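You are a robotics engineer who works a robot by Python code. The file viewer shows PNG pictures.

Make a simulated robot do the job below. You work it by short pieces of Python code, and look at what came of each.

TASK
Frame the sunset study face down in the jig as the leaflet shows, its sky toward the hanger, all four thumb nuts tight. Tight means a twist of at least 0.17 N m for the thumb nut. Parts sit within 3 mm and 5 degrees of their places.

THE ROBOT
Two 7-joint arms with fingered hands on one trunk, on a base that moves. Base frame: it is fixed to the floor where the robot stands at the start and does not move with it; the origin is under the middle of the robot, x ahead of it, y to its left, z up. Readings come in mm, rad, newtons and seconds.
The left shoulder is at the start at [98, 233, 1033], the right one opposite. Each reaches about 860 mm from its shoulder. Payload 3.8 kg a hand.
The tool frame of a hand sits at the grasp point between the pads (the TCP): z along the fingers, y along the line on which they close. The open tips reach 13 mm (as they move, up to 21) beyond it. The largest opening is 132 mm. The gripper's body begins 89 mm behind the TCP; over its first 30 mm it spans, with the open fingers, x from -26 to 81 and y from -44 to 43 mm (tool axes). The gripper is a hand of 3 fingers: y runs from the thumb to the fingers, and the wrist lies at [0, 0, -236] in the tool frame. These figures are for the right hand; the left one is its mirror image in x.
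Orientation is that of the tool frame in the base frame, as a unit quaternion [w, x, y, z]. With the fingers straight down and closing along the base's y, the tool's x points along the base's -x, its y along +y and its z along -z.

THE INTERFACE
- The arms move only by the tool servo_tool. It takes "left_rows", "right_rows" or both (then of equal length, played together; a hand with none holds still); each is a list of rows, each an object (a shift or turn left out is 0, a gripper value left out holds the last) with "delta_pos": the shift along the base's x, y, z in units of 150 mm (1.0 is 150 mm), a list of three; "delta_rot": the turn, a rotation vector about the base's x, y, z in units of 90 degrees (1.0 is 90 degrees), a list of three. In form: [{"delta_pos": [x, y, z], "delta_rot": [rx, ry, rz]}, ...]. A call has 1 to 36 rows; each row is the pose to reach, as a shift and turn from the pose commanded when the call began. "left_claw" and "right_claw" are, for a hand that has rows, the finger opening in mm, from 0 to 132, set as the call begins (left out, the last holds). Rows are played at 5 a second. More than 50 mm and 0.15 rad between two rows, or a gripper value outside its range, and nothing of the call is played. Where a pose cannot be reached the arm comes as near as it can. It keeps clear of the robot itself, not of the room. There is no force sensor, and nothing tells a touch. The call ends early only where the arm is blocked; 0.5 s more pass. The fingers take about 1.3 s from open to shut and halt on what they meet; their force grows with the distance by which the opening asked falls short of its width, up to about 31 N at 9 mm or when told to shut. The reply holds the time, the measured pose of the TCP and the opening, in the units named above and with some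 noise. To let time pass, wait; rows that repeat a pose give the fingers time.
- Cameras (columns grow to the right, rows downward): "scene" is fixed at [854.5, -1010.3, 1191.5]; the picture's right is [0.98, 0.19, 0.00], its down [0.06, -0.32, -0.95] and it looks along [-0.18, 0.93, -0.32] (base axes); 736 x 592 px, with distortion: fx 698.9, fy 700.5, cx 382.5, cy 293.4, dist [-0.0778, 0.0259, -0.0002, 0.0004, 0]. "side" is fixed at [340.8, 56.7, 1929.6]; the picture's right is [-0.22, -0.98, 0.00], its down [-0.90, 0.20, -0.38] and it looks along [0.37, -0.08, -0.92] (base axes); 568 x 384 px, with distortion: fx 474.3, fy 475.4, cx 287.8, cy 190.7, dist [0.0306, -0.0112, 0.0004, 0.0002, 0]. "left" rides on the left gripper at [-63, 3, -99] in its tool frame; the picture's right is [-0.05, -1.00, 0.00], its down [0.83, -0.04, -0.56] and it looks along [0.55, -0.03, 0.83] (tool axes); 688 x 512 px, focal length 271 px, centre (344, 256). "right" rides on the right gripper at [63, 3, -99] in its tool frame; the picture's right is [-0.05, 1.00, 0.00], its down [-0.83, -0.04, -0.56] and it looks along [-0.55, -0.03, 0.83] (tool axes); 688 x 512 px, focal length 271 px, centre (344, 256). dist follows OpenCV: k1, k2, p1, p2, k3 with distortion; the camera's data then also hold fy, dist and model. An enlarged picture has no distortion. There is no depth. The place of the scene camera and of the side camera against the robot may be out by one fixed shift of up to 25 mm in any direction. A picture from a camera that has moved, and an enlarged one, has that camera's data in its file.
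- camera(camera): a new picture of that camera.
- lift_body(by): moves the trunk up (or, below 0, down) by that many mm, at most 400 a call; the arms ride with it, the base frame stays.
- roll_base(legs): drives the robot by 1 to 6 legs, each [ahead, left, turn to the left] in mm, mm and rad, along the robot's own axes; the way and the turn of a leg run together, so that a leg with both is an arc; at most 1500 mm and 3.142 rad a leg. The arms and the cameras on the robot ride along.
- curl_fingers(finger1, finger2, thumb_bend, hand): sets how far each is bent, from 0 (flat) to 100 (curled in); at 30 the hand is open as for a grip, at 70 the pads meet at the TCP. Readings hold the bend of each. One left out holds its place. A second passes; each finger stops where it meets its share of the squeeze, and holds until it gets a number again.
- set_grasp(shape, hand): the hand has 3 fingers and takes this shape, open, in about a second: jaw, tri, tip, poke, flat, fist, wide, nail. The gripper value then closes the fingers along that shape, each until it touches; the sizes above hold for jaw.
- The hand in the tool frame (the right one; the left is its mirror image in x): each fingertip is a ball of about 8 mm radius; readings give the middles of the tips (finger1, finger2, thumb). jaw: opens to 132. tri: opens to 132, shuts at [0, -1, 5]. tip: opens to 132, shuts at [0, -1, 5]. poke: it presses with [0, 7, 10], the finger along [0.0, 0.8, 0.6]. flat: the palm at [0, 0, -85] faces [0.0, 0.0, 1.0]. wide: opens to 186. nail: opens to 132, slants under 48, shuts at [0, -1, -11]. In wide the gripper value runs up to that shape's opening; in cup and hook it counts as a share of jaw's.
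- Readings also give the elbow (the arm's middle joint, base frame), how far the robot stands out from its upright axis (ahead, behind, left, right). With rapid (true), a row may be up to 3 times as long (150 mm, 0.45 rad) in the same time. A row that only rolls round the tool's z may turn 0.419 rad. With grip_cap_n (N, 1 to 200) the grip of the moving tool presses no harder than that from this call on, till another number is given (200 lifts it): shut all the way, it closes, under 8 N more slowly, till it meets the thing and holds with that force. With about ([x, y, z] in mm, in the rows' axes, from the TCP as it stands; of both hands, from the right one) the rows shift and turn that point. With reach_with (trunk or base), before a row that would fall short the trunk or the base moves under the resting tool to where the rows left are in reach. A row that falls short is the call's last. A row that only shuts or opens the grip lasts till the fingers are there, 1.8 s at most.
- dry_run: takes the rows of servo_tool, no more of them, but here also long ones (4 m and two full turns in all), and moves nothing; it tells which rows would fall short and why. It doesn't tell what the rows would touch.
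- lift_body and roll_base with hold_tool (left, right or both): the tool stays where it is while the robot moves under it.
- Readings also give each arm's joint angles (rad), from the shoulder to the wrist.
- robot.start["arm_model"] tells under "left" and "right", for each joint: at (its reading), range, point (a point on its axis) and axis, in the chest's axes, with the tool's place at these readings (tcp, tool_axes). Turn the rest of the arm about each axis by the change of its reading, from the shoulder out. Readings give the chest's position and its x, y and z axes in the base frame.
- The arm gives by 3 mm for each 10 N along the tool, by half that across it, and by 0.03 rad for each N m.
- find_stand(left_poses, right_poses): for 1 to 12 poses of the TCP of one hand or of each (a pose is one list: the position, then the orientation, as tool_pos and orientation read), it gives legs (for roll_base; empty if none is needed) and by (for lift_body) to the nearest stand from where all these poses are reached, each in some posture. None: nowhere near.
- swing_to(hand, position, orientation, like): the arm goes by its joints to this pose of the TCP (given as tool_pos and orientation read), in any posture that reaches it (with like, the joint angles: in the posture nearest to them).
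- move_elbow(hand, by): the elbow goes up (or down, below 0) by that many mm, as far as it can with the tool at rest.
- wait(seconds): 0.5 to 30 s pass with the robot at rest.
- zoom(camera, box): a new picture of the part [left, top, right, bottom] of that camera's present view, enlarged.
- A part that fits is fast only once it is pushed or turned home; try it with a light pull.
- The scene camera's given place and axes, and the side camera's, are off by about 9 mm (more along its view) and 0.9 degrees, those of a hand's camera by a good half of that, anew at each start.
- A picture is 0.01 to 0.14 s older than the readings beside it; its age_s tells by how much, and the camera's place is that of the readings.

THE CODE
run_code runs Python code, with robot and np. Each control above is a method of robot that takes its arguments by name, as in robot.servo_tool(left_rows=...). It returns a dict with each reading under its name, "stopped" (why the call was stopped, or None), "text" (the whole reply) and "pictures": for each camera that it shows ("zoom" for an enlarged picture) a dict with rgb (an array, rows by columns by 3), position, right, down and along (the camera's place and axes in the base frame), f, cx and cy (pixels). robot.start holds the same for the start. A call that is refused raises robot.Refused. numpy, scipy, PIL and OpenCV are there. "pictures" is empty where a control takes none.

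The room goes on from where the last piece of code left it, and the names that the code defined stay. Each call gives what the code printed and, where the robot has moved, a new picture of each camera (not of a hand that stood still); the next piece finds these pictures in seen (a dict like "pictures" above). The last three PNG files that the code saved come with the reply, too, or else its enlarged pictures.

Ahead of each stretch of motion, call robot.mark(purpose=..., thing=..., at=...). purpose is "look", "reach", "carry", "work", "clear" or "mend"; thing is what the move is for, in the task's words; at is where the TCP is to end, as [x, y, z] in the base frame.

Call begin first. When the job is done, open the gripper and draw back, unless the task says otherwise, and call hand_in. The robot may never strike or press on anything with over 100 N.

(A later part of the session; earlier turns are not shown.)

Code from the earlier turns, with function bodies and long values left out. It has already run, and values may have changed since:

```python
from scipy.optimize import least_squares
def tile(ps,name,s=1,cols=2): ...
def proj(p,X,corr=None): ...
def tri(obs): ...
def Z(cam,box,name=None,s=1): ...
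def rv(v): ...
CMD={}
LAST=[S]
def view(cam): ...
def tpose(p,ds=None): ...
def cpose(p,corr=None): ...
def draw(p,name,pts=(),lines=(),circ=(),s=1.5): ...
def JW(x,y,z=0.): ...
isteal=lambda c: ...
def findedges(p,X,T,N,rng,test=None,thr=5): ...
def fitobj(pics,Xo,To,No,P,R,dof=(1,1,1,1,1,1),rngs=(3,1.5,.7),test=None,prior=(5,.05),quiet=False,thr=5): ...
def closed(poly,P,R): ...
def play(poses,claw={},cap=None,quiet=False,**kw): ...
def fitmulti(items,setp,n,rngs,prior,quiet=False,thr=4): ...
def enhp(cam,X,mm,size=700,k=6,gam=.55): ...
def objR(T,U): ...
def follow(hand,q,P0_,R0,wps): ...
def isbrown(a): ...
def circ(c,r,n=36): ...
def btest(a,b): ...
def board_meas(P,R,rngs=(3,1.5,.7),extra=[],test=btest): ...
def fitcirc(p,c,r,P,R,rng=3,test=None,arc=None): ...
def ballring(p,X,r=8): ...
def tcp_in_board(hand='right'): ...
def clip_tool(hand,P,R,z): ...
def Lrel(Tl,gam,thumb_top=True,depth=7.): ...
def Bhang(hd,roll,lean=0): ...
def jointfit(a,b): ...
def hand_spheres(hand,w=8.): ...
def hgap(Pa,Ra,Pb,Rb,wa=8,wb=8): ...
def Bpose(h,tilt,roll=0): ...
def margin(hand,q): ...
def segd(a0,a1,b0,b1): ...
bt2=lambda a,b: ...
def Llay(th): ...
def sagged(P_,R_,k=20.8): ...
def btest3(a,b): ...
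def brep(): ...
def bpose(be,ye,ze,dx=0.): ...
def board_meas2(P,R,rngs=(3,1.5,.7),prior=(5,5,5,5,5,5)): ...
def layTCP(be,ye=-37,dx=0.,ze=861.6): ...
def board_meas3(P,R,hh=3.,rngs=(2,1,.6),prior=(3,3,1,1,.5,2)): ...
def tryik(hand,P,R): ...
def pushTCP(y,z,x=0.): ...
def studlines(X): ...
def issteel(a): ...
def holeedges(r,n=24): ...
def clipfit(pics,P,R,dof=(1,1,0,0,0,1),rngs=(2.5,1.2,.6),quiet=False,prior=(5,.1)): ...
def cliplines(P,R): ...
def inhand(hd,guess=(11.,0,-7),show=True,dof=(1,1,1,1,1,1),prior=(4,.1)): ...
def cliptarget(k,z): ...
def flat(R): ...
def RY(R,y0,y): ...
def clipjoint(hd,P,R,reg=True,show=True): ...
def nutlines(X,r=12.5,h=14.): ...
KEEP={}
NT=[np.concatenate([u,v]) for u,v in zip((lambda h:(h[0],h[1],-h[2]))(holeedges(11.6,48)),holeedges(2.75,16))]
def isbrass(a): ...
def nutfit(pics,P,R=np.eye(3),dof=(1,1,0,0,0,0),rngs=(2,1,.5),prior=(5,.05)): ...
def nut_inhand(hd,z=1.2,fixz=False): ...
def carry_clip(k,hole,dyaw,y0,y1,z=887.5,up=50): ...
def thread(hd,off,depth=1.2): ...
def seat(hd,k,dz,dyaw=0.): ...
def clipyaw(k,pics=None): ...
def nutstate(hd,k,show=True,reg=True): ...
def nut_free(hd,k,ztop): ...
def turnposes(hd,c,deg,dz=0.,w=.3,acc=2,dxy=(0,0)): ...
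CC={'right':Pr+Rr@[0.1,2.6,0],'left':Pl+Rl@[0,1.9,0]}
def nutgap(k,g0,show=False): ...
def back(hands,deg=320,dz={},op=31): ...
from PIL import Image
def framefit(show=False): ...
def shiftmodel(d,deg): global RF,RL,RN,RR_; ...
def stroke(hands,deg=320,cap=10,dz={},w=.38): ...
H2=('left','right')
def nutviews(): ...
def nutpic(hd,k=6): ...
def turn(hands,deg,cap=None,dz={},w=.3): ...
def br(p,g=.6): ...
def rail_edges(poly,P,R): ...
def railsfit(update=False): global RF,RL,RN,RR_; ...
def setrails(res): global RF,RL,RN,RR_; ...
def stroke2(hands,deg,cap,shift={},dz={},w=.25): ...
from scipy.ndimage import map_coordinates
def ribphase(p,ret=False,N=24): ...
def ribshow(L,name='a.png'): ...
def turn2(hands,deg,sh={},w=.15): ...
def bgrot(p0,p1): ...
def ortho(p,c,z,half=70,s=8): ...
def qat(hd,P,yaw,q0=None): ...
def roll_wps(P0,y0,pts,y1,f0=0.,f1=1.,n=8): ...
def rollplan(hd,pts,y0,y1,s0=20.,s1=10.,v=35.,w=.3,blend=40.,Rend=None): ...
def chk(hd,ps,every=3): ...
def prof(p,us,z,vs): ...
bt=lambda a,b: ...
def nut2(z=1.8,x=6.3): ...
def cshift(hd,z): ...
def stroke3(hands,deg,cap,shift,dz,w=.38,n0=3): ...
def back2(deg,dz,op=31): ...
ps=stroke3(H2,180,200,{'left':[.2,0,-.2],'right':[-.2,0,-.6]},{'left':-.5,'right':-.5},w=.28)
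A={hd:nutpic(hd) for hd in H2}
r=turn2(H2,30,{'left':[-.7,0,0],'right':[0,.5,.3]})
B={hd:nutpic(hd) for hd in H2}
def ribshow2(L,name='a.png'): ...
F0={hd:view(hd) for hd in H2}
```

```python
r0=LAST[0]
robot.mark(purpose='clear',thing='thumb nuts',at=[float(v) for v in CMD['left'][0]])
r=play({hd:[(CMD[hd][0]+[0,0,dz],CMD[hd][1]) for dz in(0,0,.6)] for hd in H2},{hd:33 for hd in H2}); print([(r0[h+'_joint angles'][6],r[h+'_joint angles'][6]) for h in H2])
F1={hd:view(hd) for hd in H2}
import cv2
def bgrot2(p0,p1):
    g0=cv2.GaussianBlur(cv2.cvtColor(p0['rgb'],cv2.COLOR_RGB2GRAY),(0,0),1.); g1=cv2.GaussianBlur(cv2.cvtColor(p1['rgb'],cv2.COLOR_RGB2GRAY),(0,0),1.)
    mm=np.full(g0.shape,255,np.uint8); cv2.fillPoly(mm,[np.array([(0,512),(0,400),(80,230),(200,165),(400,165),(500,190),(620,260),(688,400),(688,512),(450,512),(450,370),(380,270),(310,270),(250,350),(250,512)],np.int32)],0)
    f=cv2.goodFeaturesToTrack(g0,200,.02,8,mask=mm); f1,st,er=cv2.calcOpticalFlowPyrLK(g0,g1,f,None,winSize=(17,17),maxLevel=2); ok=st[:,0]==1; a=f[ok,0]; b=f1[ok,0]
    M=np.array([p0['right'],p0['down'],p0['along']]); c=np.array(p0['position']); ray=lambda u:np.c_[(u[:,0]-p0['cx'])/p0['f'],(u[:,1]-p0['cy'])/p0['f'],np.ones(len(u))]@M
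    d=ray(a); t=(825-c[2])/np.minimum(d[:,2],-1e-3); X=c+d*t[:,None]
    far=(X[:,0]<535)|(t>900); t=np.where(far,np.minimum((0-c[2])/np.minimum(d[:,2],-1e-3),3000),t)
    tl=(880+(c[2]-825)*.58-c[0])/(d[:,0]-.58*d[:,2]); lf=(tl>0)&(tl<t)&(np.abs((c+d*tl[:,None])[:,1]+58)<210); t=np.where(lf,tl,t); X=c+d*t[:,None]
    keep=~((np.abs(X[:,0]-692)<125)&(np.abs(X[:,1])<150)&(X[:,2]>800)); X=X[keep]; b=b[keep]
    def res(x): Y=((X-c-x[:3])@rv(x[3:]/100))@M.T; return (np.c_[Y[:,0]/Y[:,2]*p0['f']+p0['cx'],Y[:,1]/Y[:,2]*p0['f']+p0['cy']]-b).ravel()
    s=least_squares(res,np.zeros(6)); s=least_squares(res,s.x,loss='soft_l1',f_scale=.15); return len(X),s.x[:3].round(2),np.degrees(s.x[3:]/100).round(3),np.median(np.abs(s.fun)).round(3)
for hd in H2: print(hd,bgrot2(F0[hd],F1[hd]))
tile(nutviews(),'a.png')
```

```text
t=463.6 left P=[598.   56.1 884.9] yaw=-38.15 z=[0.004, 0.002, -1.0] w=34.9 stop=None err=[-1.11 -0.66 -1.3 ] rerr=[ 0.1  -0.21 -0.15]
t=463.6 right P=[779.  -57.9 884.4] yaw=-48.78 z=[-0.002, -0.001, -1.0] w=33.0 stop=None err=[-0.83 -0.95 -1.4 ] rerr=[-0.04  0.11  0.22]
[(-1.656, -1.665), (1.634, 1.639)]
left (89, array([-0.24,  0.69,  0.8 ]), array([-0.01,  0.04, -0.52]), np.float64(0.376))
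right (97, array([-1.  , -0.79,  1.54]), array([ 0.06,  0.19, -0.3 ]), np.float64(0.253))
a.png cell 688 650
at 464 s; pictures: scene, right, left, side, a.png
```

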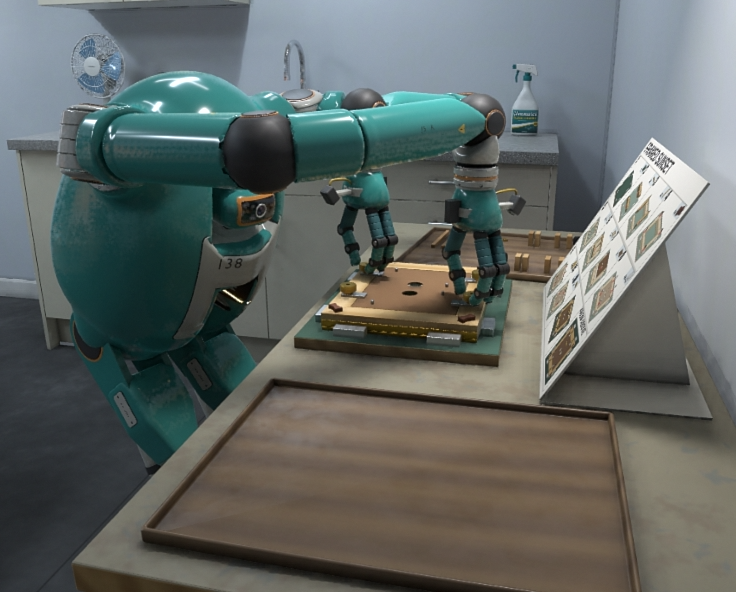

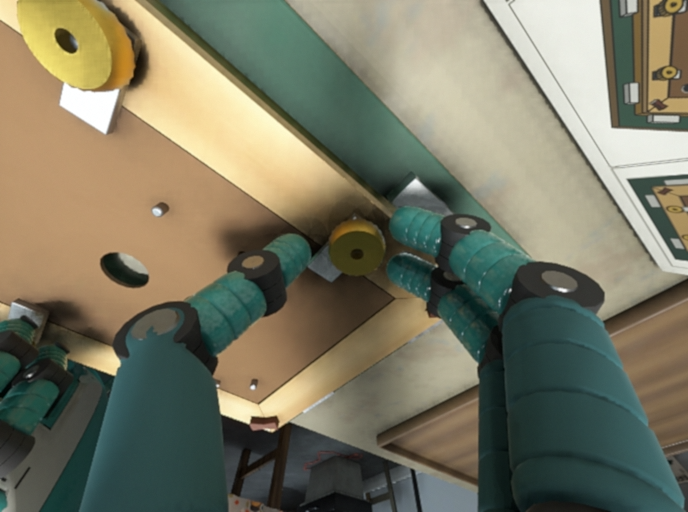

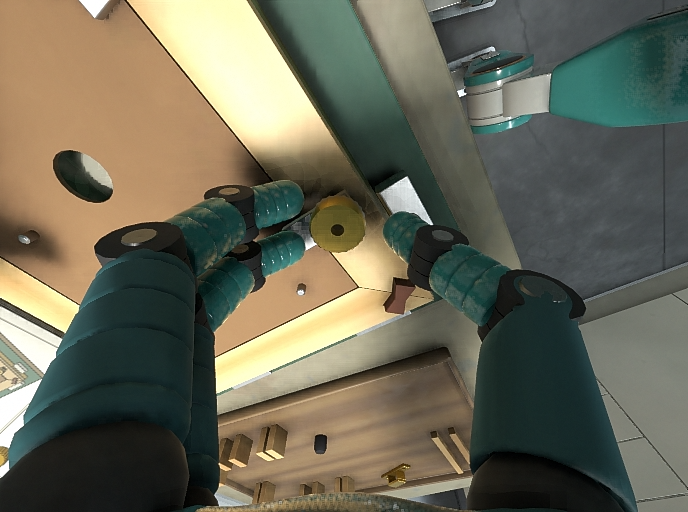

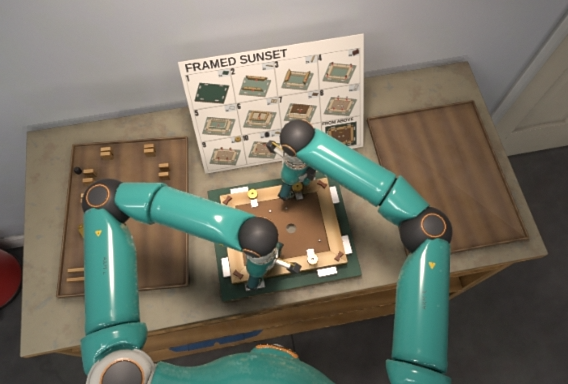

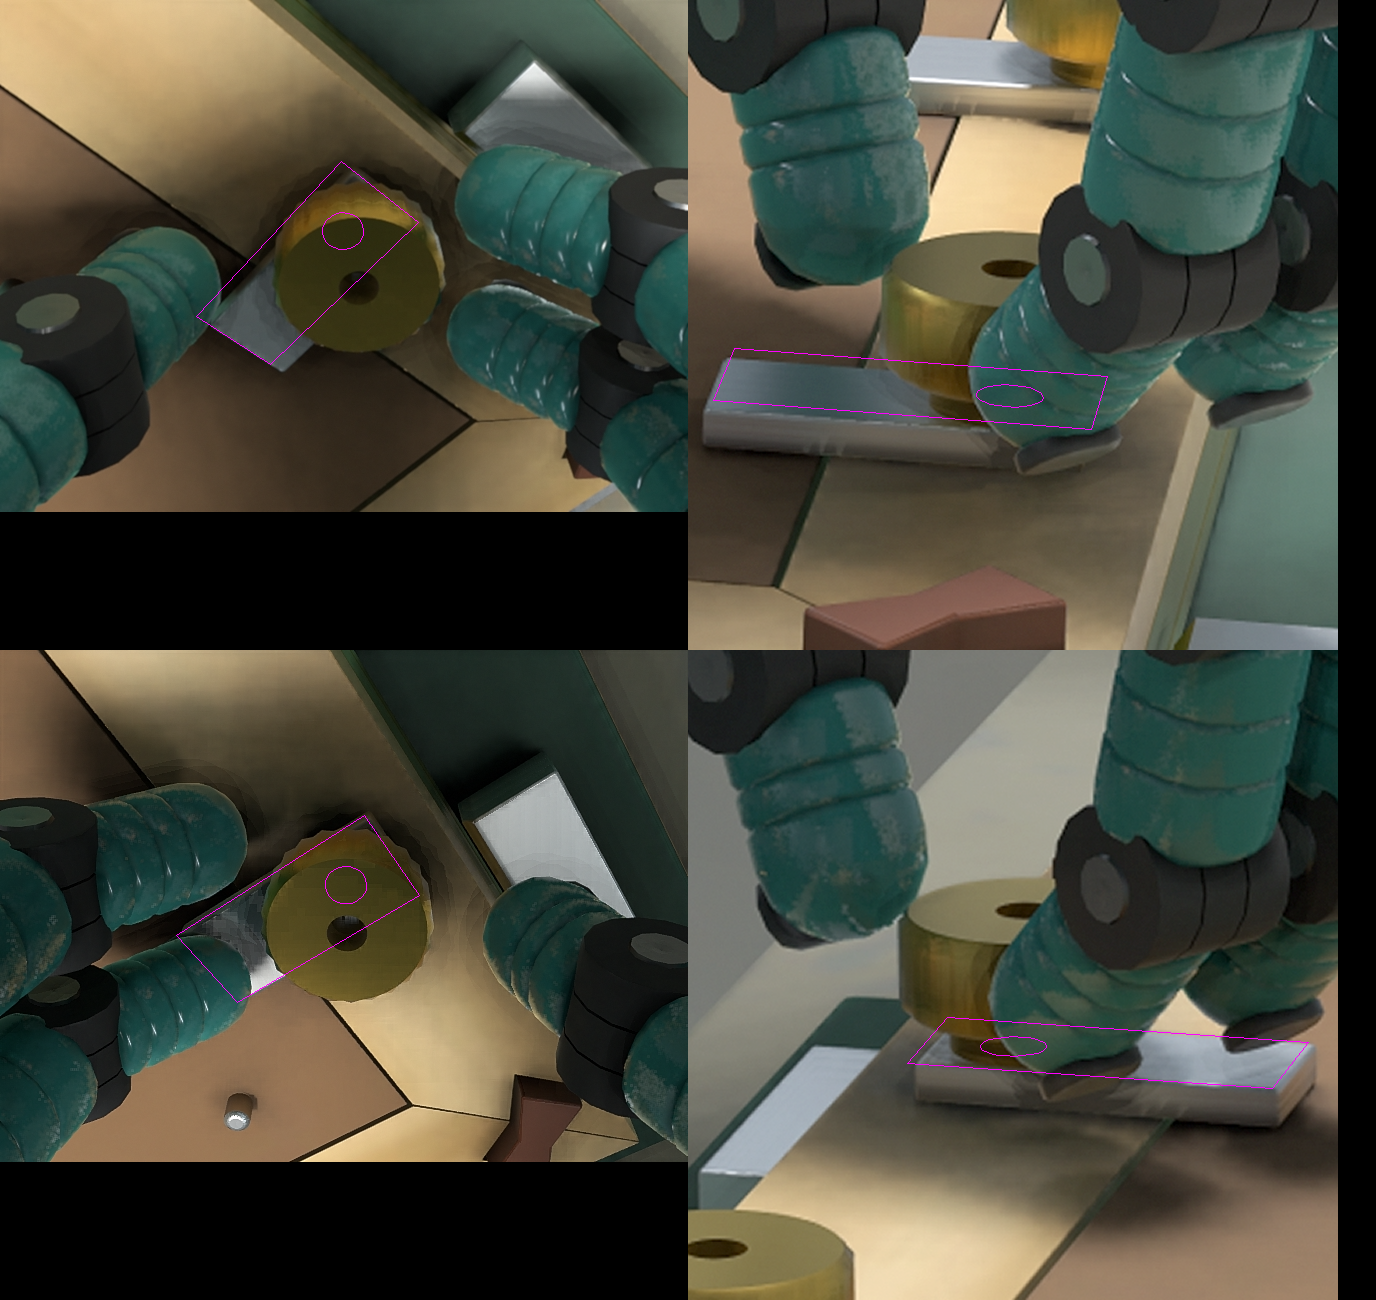

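```python
res,ims=railsfit(); setrails(res)
a=nut_free('right','FR',882.8); Pq,Rq=tpose(view('right')); nt=(a[0]-Pq)@Rq
P_,R_=CMD['right']; sh=R_@[nt[0],nt[1]-3.0,0]; sh[2]=-(nt[2]-1.6); print(sh); CC['right']=P_+sh+R_@[0,3.0,0]; print(CC['right'])
tile(a[1],'a.png')
```

```text
fit side:97/0.09 side:58/0.10 scene:80/0.09 scene:80/0.04
N d [0.59 0.78] jig [-92.29   0.16] yaw -0.44
fit side:48/0.07 side:88/0.07 scene:51/0.22 scene:36/0.11
F d [-0.01 -1.35] jig [92.21  0.03] yaw -0.38
fit side:67/0.07 side:58/0.08 scene:96/0.06 scene:91/0.07 scene:65/0.02 scene:24/0.03
R d [-0.9  -0.17] jig [  -1.22 -118.08] yaw -0.12
fit side:66/0.12 side:35/0.20 scene:29/0.01 scene:27/0.01 scene:66/0.02 scene:61/0.03
L d [-1.52 -0.32] jig [  1.09 117.53] yaw -0.33
{'NL': array([601.75,  55.48, 879.2 ]), 'NR': array([598.01, -54.46, 879.2 ]), 'FL': array([785.45,  50.35, 879.2 ]), 'FR': array([781.55, -59.99, 879.2 ])}
fit right:55/0.03 right:1/0.00 right:132/0.14 right:53/0.03 right:12/0.01 right:8/0.31 right:25/0.07 right:2/0.18 right:8/0.29 x [-0.09  0.34  0.34  0.13 -0.12 -0.03]
fit right:32/0.10 scene:25/0.06
FR nut off [-0.05 -0.95] top 882.72 gap -0.13 in tool [-0.6   3.92  2.19] tool-cmd [-0.45 -0.65 -0.89]
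[ 0.15 -1.09 -0.59]
[781.95 -60.3  885.21]
a.png cell 688 650
at 464 s; pictures: a.png
```

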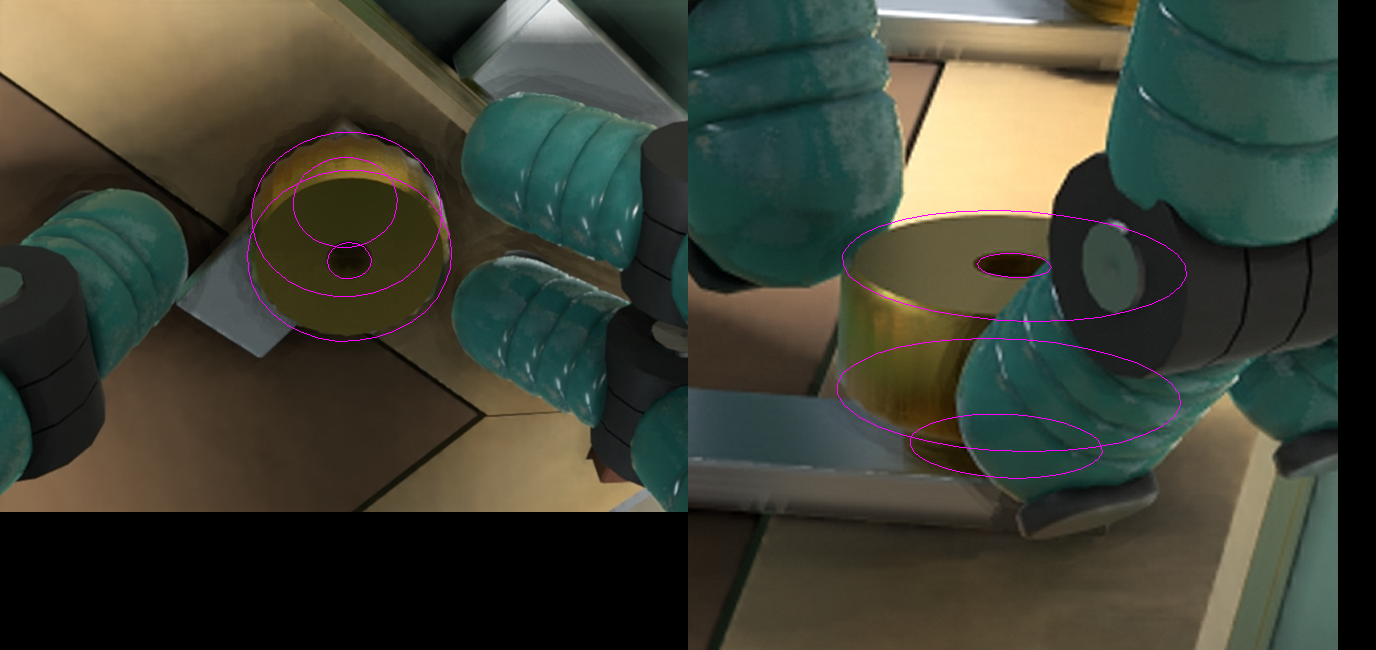

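```python
sh[2]=-.1
ps=stroke3(('right',),35,200,{'right':sh},{'right':-.2},w=.14,n0=4)
robot.mark(purpose='work',thing='thumb nut',at=[float(v) for v in ps['right'][-1][0]])
r0=play(ps,{'right':0},200); print(r0['right_fingertips'],r0['right_joint angles'])
F0={'right':view('right')}; A={'right':nutpic('right')}
tile([br(A['right'],.5)]+nutviews()[:2],'a.png')
```

```text
right 11 rows; max step [1.1  0.12] end q [ 2.    0.58 -1.23  1.27  1.58 -1.65  2.24] maxerr 0.0
t=466.2 right P=[780.1 -57.5 884.5] yaw=-83.35 z=[-0.004, -0.002, -1.0] w=16.6 stop=None err=[-1.53 -0.18 -1.  ] rerr=[-0.13  0.22  0.65]
[[11.9, 15.1, 3.9], [-12.4, 15.4, 4.9], [0.0, -14.5, 2.3]] [2.005, 0.586, -1.239, 1.276, 1.587, -1.644, 2.234]
a.png cell 688 650
at 466 s; pictures: scene, right, side, a.png
```

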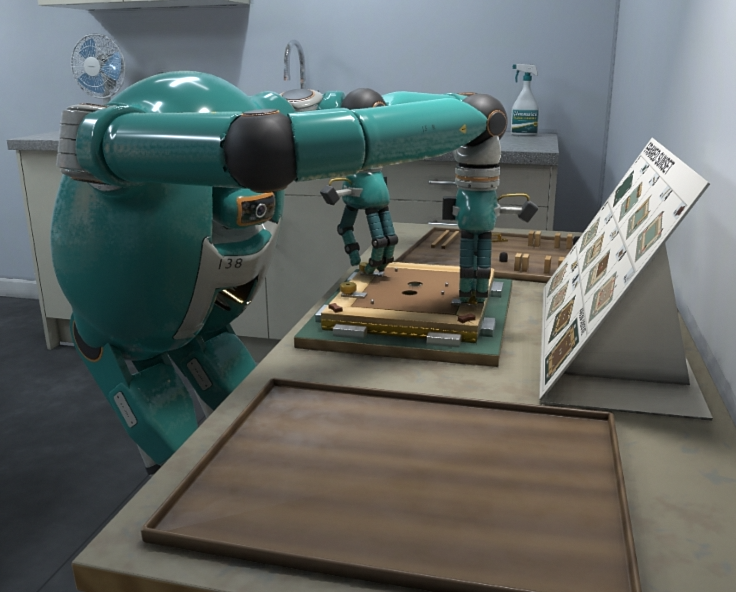

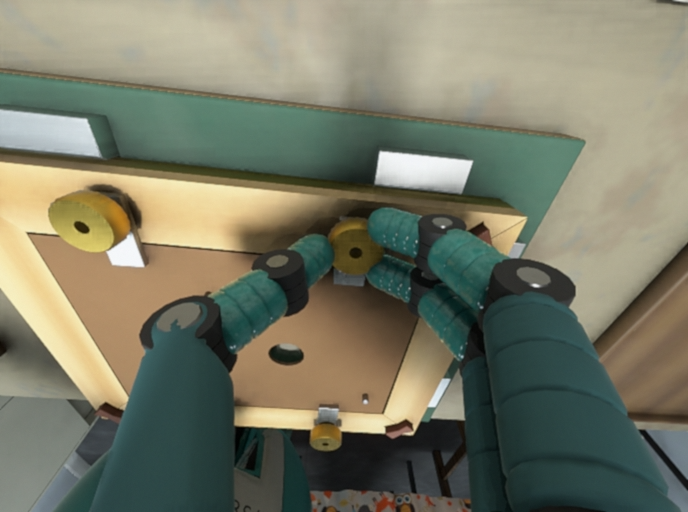

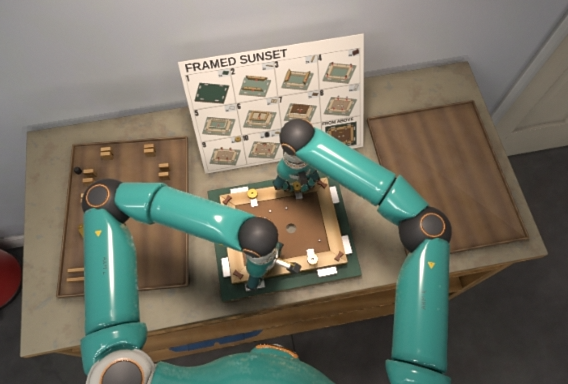

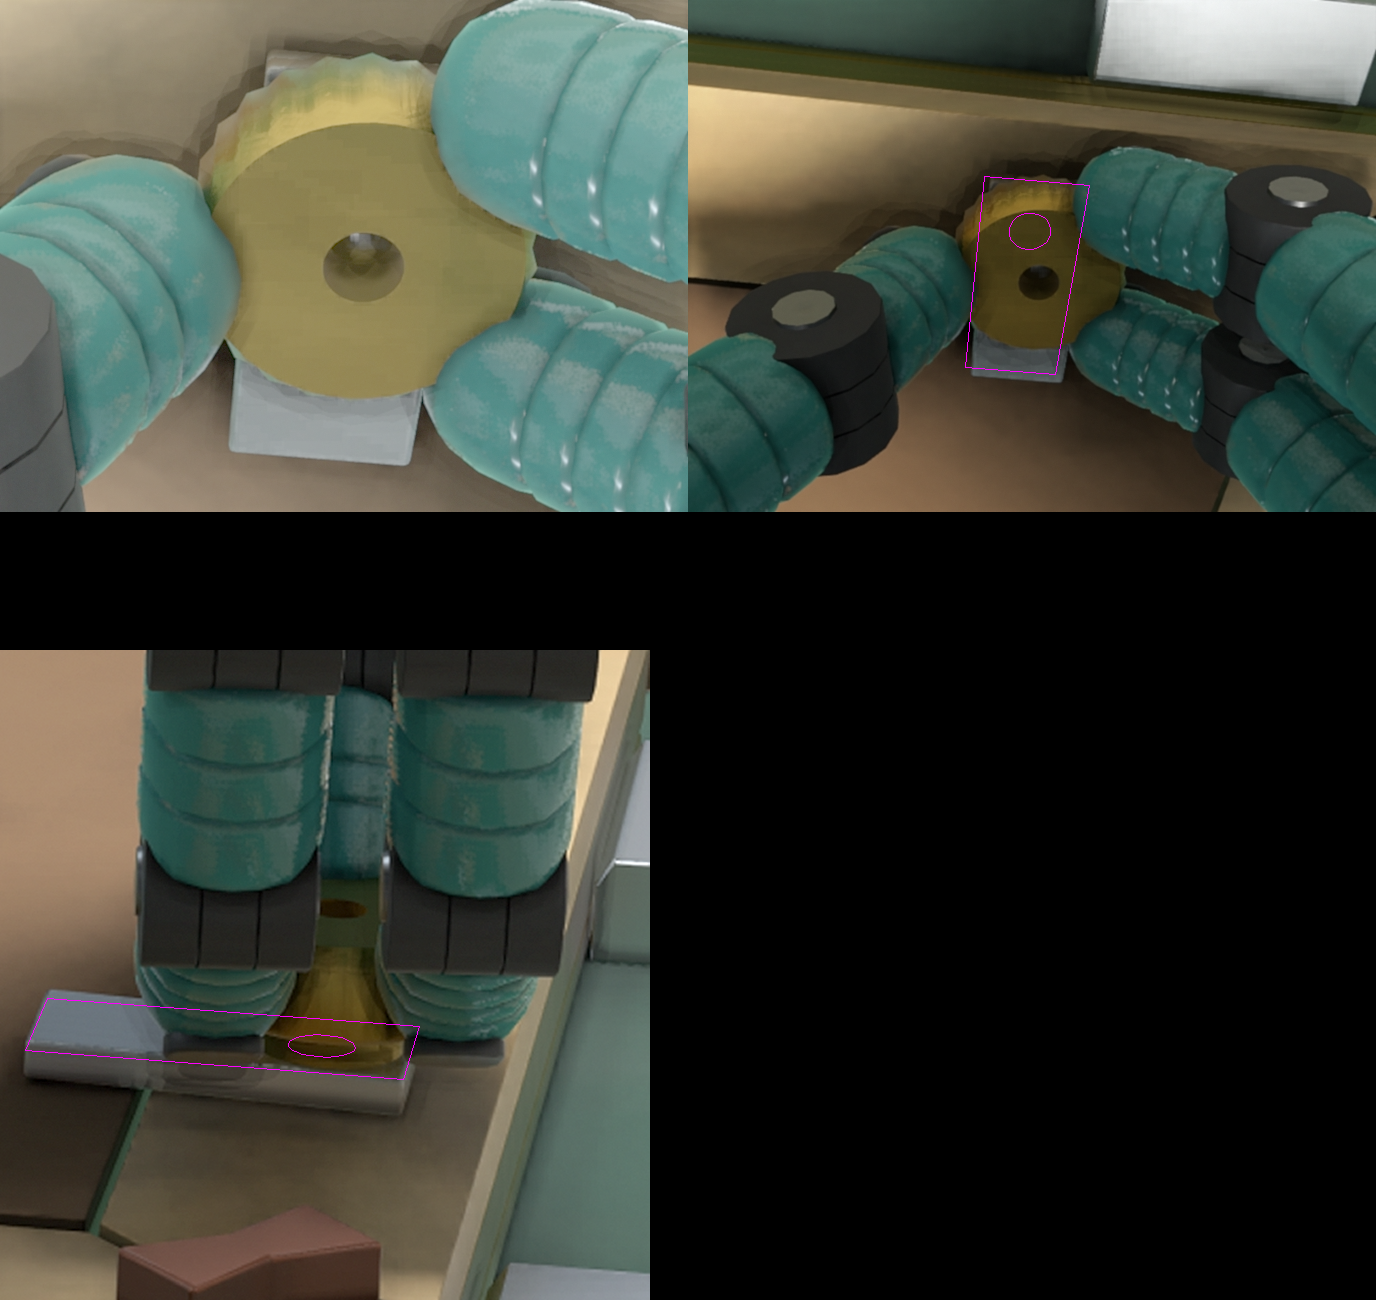

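```python
robot.mark(purpose='clear',thing='thumb nut',at=[float(v) for v in CMD['right'][0]])
r=play({'right':[(CMD['right'][0]+[0,0,dz],CMD['right'][1]) for dz in(0,0,.6)]},{'right':33}); print(r0['right_joint angles'][6],r['right_joint angles'][6])
print(bgrot2(F0['right'],view('right')))
res,ims=railsfit(); setrails(res)
tile(nutviews()[:2]+ims[4:6],'a.png')
```

```text
t=467.7 right P=[780.6 -58.2 885.3] yaw=-83.70 z=[-0.002, -0.0, -1.0] w=32.9 stop=None err=[-1.03 -0.88 -0.8 ] rerr=[-0.01  0.11  0.3 ]
2.234 2.241
(57, array([ 0.52, -1.84,  1.03]), array([ 0.05, -0.  , -0.51]), np.float64(0.385))
fit side:97/0.08 side:60/0.10 scene:78/0.09 scene:78/0.04
N d [ 0.01 -0.  ] jig [-92.28   0.16] yaw -0.44
fit side:20/0.05 side:76/0.09 scene:58/0.10 scene:44/0.02
F d [0.35 1.21] jig [92.53  1.25] yaw -0.25
fit side:67/0.06 side:51/0.10 scene:96/0.06 scene:91/0.08 scene:64/0.02 scene:21/0.02
R d [0.01 0.  ] jig [  -1.21 -118.07] yaw -0.13
fit side:64/0.14 side:29/0.06 scene:29/0.01 scene:26/0.02 scene:66/0.02 scene:61/0.02
L d [-0.08  0.2 ] jig [  1.01 117.73] yaw -0.21
{'NL': array([601.76,  55.48, 879.2 ]), 'NR': array([598.02, -54.46, 879.2 ]), 'FL': array([785.68,  51.57, 879.2 ]), 'FR': array([782.02, -58.79, 879.2 ])}
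a.png cell 736 650
at 468 s; pictures: scene, right, side, a.png
```

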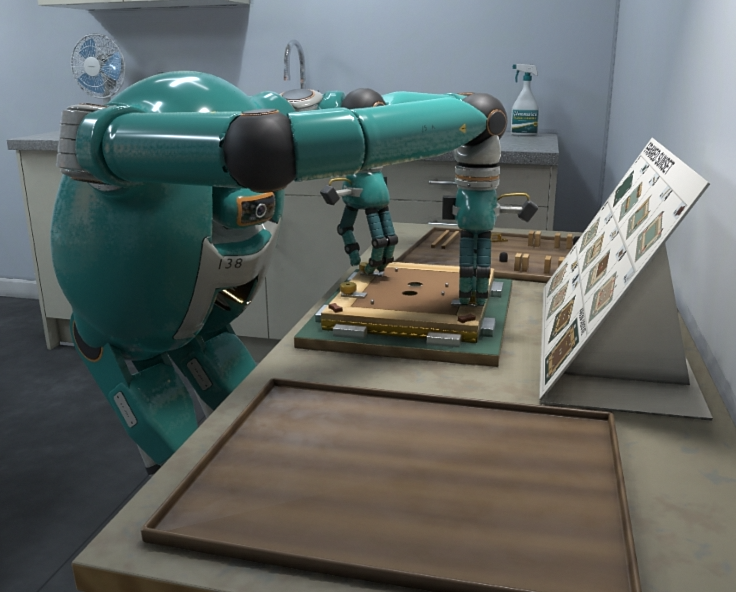

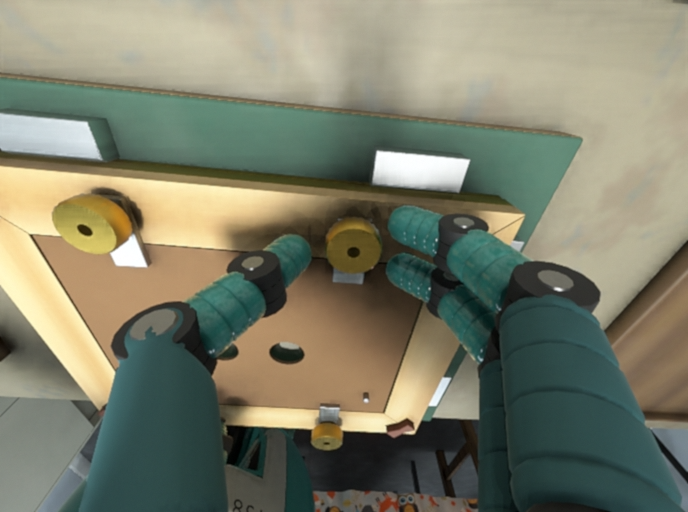

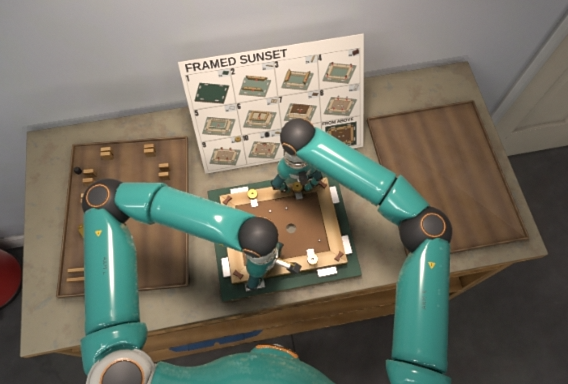

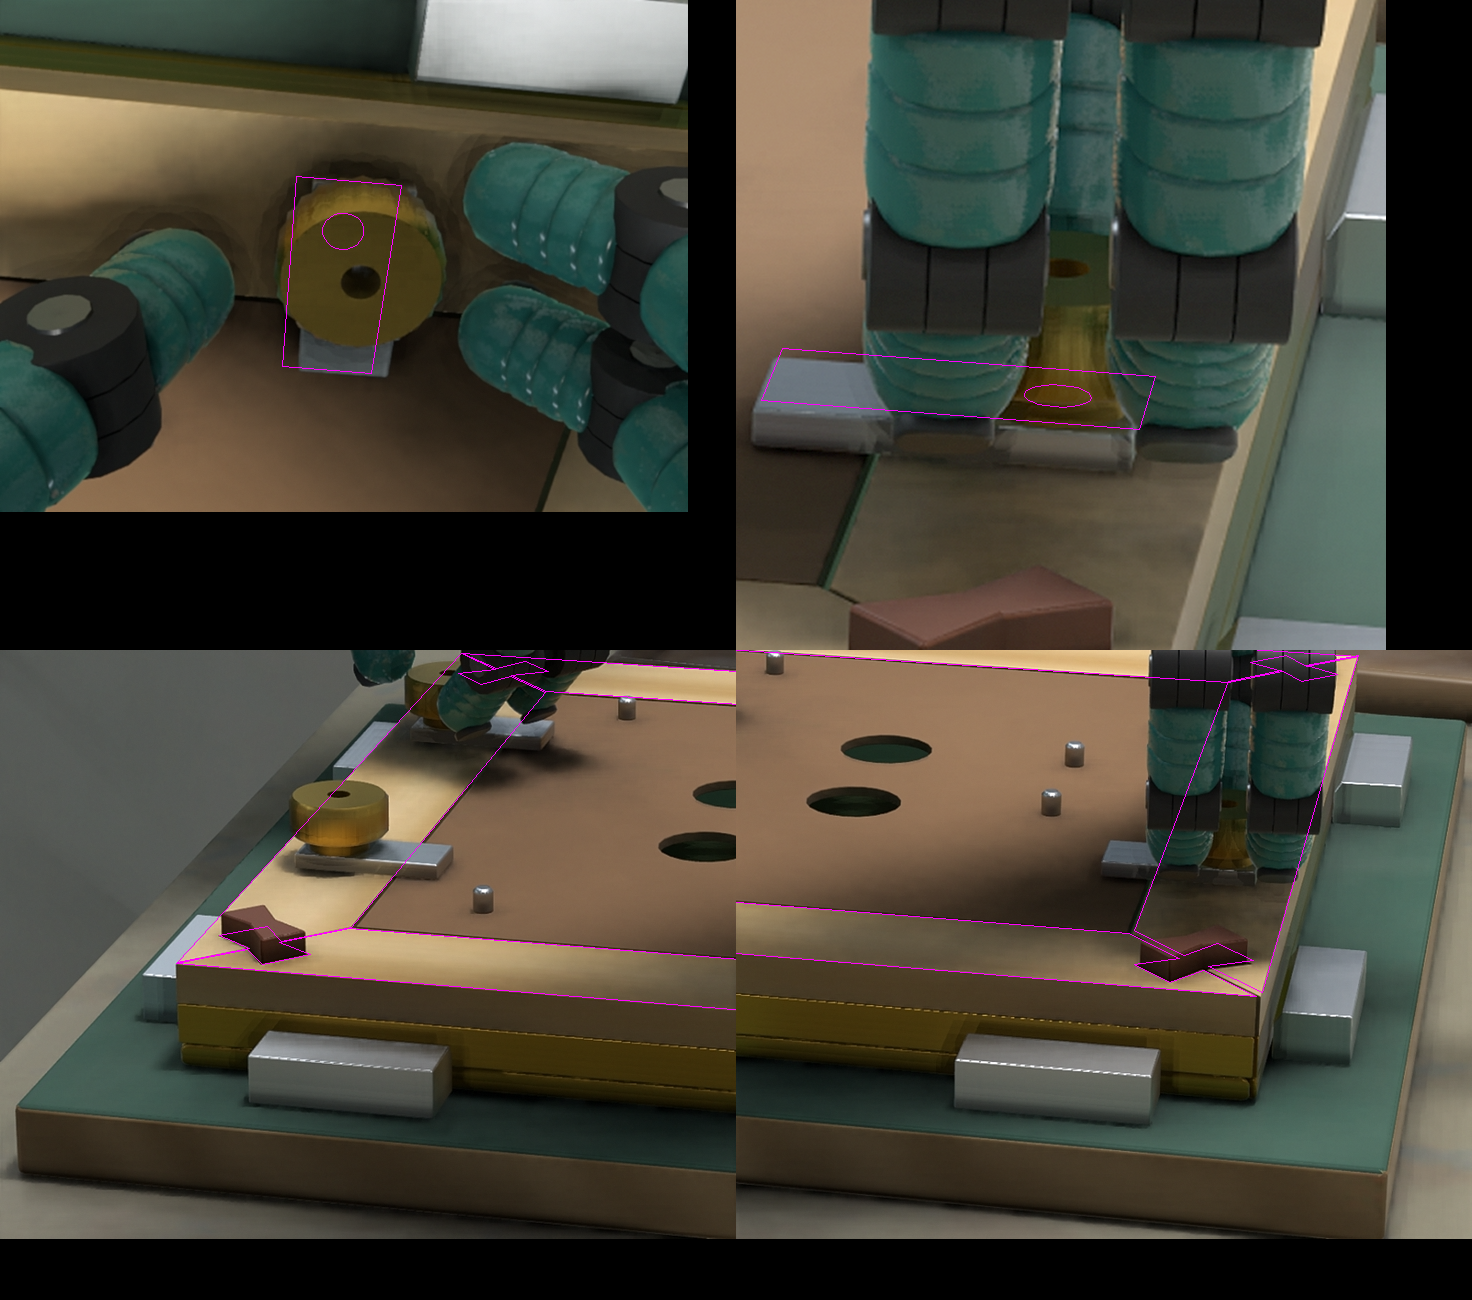

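```python
tile([br(KEEP['hang3'][0],.7),br(KEEP['hang3'][1],.7),br(KEEP['b2'][0],.6),br(KEEP['b1'][0],.6)],'a.png')
pa=Z('side',[225,135,290,178]); pb=Z('side',[270,120,365,175]); pc=Z('scene',[535,270,620,400])
tile([pa,pb,pc],'b.png')
```

```text
a.png cell 700 700
b.png cell 736 589
at 468 s; pictures: a.png, b.png
```

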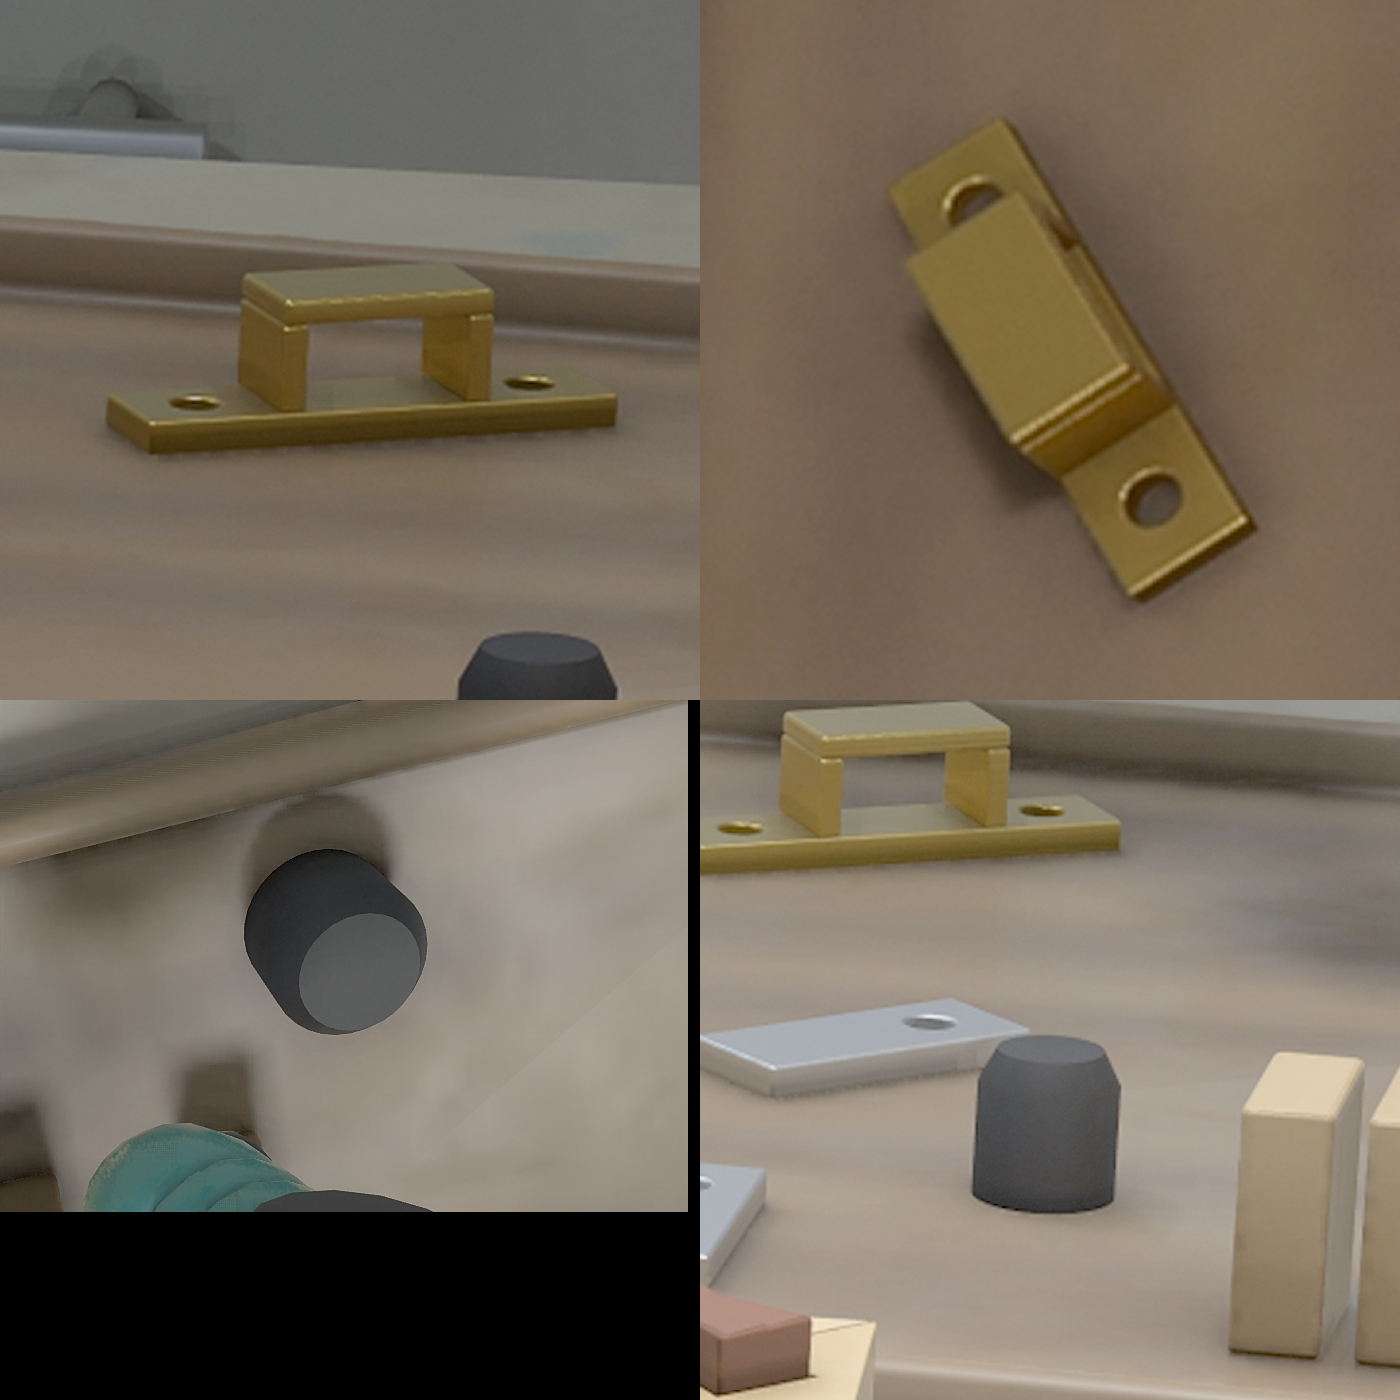

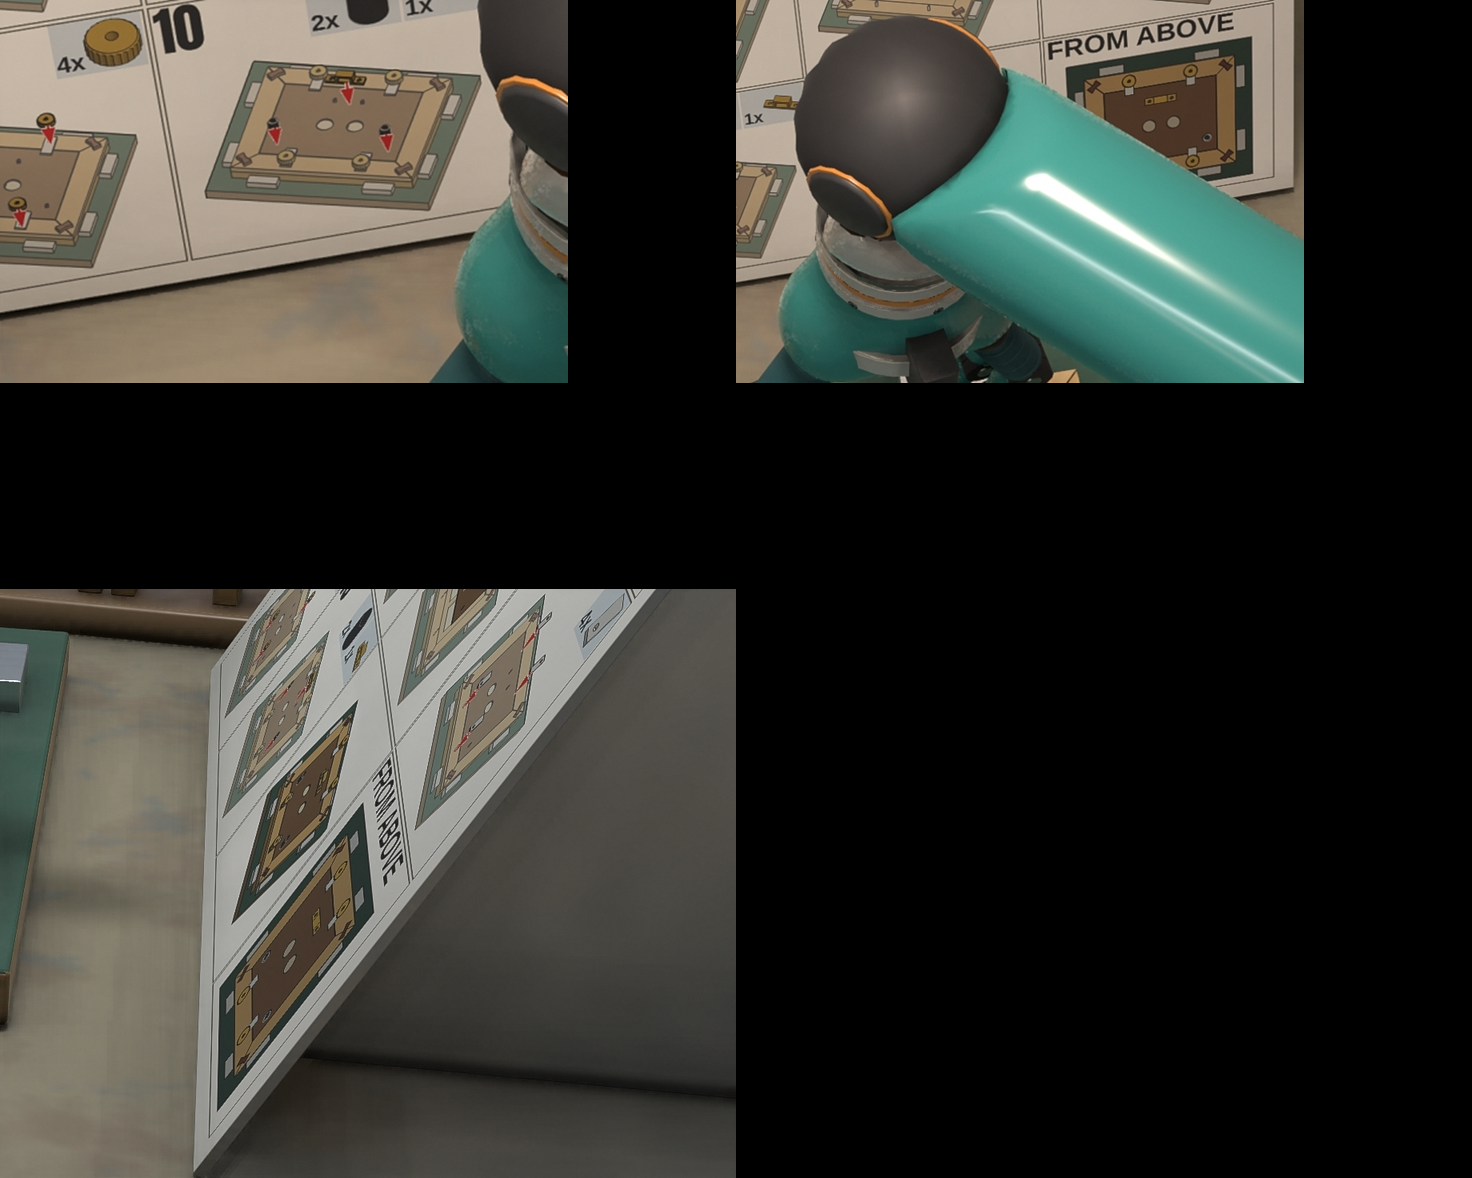

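```python
ps_,pd=KEEP['hang3']
for nm,a,b in(('A',(107,397),(1130,592)),('B',(151,421),(1251,517)),('C',(616,396),(1001,118)),('D',(565,372),(888,187)),('H1',(195,402),(1153,494)),('H2',(528,383),(975,205)),('a',(243,275),(1013,438)),('b',(287,300),(1132,366)),('c',(493,291),(1020,193)),('d',(452,265),(906,262))):
    print(nm,tri([(ps_,a),(pd,(b[0]-700,b[1]))]))
```

```text
A (array([763.56, 460.19, 829.48]), array([0.15, 0.15]))
B (array([769.04, 447.19, 830.19]), array([0.07, 0.07]))
C (array([819.53, 470.75, 829.67]), array([0.13, 0.13]))
D (array([813.92, 482.82, 829.35]), array([0.34, 0.34]))
H1 (array([773.53, 457.  , 830.21]), array([0.14, 0.14]))
H2 (array([809.85, 473.71, 830.05]), array([0.12, 0.12]))
a (array([777.77, 466.32, 842.81]), array([0.17, 0.17]))
b (array([783.12, 453.77, 843.16]), array([0.05, 0.05]))
c (array([805.26, 464.46, 842.59]), array([0.26, 0.26]))
d (array([800.22, 476.55, 842.4 ]), array([0.27, 0.27]))
at 468 s; pictures: none, as the robot has not moved
```

```python
BR,BT,BH,BC=7.5,5.75,17.,13.
isdark=lambda c:c.max()<105 and abs(c[0]-c[1])<14 and abs(c[2]-c[1])<18 and not isteal(c)
def bump_items(p,P,R):
    d=(cpose(p)[0]-P)@R; a0=np.arctan2(d[1],d[0]); out=[]
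    X,T,N=holeedges(BT,36); out.append((p,X,T,-N,lambda a,b:not isteal(a) and not isteal(b) and abs(a[0]-a[2])<22 and ((isdark(b) and a.sum()>b.sum()+8) or (isdark(a) and not isdark(b)))))
    a=a0+np.radians(np.linspace(-80,80,24)); N=np.stack([np.cos(a),np.sin(a),0*a],1)
    t2=lambda a,b:isdark(a) and not isteal(b) and b.sum()>a.sum()+12
    out.append((p,N*BR-[0,0,BH],np.cross([0,0,1],N),-N,t2))
    da=np.arccos(BR/np.hypot(*d[:2])); Xs=[];Ns=[]
    for s in(1,-1):
        n=np.array([np.cos(a0+s*da),np.sin(a0+s*da),0])
        for z in np.linspace(-BH+.8,-BH+BC-.8,10): Xs.append(n*BR+[0,0,z]); Ns.append(-n)
    out.append((p,np.array(Xs),np.tile([0,0,1.],(20,1)),np.array(Ns),t2)); return out
def bumpfit(pics,P,R=np.eye(3),dof=(1,1,1,0,0,0),rngs=(2.5,1.2,.6),prior=(4,.06)):
    dof=np.array(dof,bool); P=np.array(P,float)
    def setp(x): d=np.zeros(6); d[dof]=x; return P+d[:3],rv(d[3:]/100)@R
    return fitmulti(lambda P_,R_:[i for p in pics for i in bump_items(p,P_,R_)],setp,dof.sum(),rngs,np.array([prior[0]]*3+[prior[1]*100]*3)[dof],thr=2.5)
def bumplines(P,R=np.eye(3)): return [closed(circ((0,0),BT,24),P,R),closed(circ((0,0),BR,24),P-R[:,2]*(BH-BC),R),closed(circ((0,0),BR,24),P-R[:,2]*BH,R)]
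pb1=[enhp('scene',[815.7,313.5,835],20,600,16,1.),enhp('side',[815.7,313.5,835],20,600,6,1.)]
B1,_=bumpfit(pb1,[815.7,313.5,842.8]); print(B1)
pb2=[KEEP['b2'][0],enhp('side',[965.4,474.3,835],20,600,6,1.),enhp('scene',[965.4,474.3,835],20,600,16,1.)]
B2,_=bumpfit(pb2[1:],[965.4,474.3,842.8]); print(B2); B2h,_=bumpfit(pb2[:1],B2); print(B2h)
def gam(p,g=.6): q=dict(p); q['rgb']=br(p,g); q.pop('_f',None); return q
tile([draw(gam(p),None,lines=bumplines(B1),s=1) for p in pb1]+[draw(gam(pb2[0]),None,lines=bumplines(B2h),s=1),draw(gam(pb2[1]),None,lines=bumplines(B2),s=1)],'a.png')
ims=[]
for j in((-48,82),(-48,-82),(45,20),(45,-20)):
    X=JW(*j,867.3); ims+= [enhp('scene',X,10,390,16,.8)['rgb'],enhp('side',X,10,390,6,.8)['rgb']]
Image.fromarray(np.vstack([np.hstack(ims[::2]),np.hstack(ims[1::2])])).save('b.png')
```

```text
fit scene:27/0.07 scene:24/0.08 scene:20/0.38 x [  0.55 -18.05   5.01]
[816.25 295.45 847.81]
fit side:24/0.12 side:24/0.16 side:17/0.33 scene:29/0.29 scene:8/0.03 scene:10/0.07 x [-0.53 -0.48  0.23]
[964.87 473.82 843.03]
fit left:26/0.04 left:23/0.06 left:16/0.11 x [-0.75  3.2   7.23]
[964.12 477.02 850.27]
a.png cell 688 600
at 468 s; pictures: a.png, b.png
```

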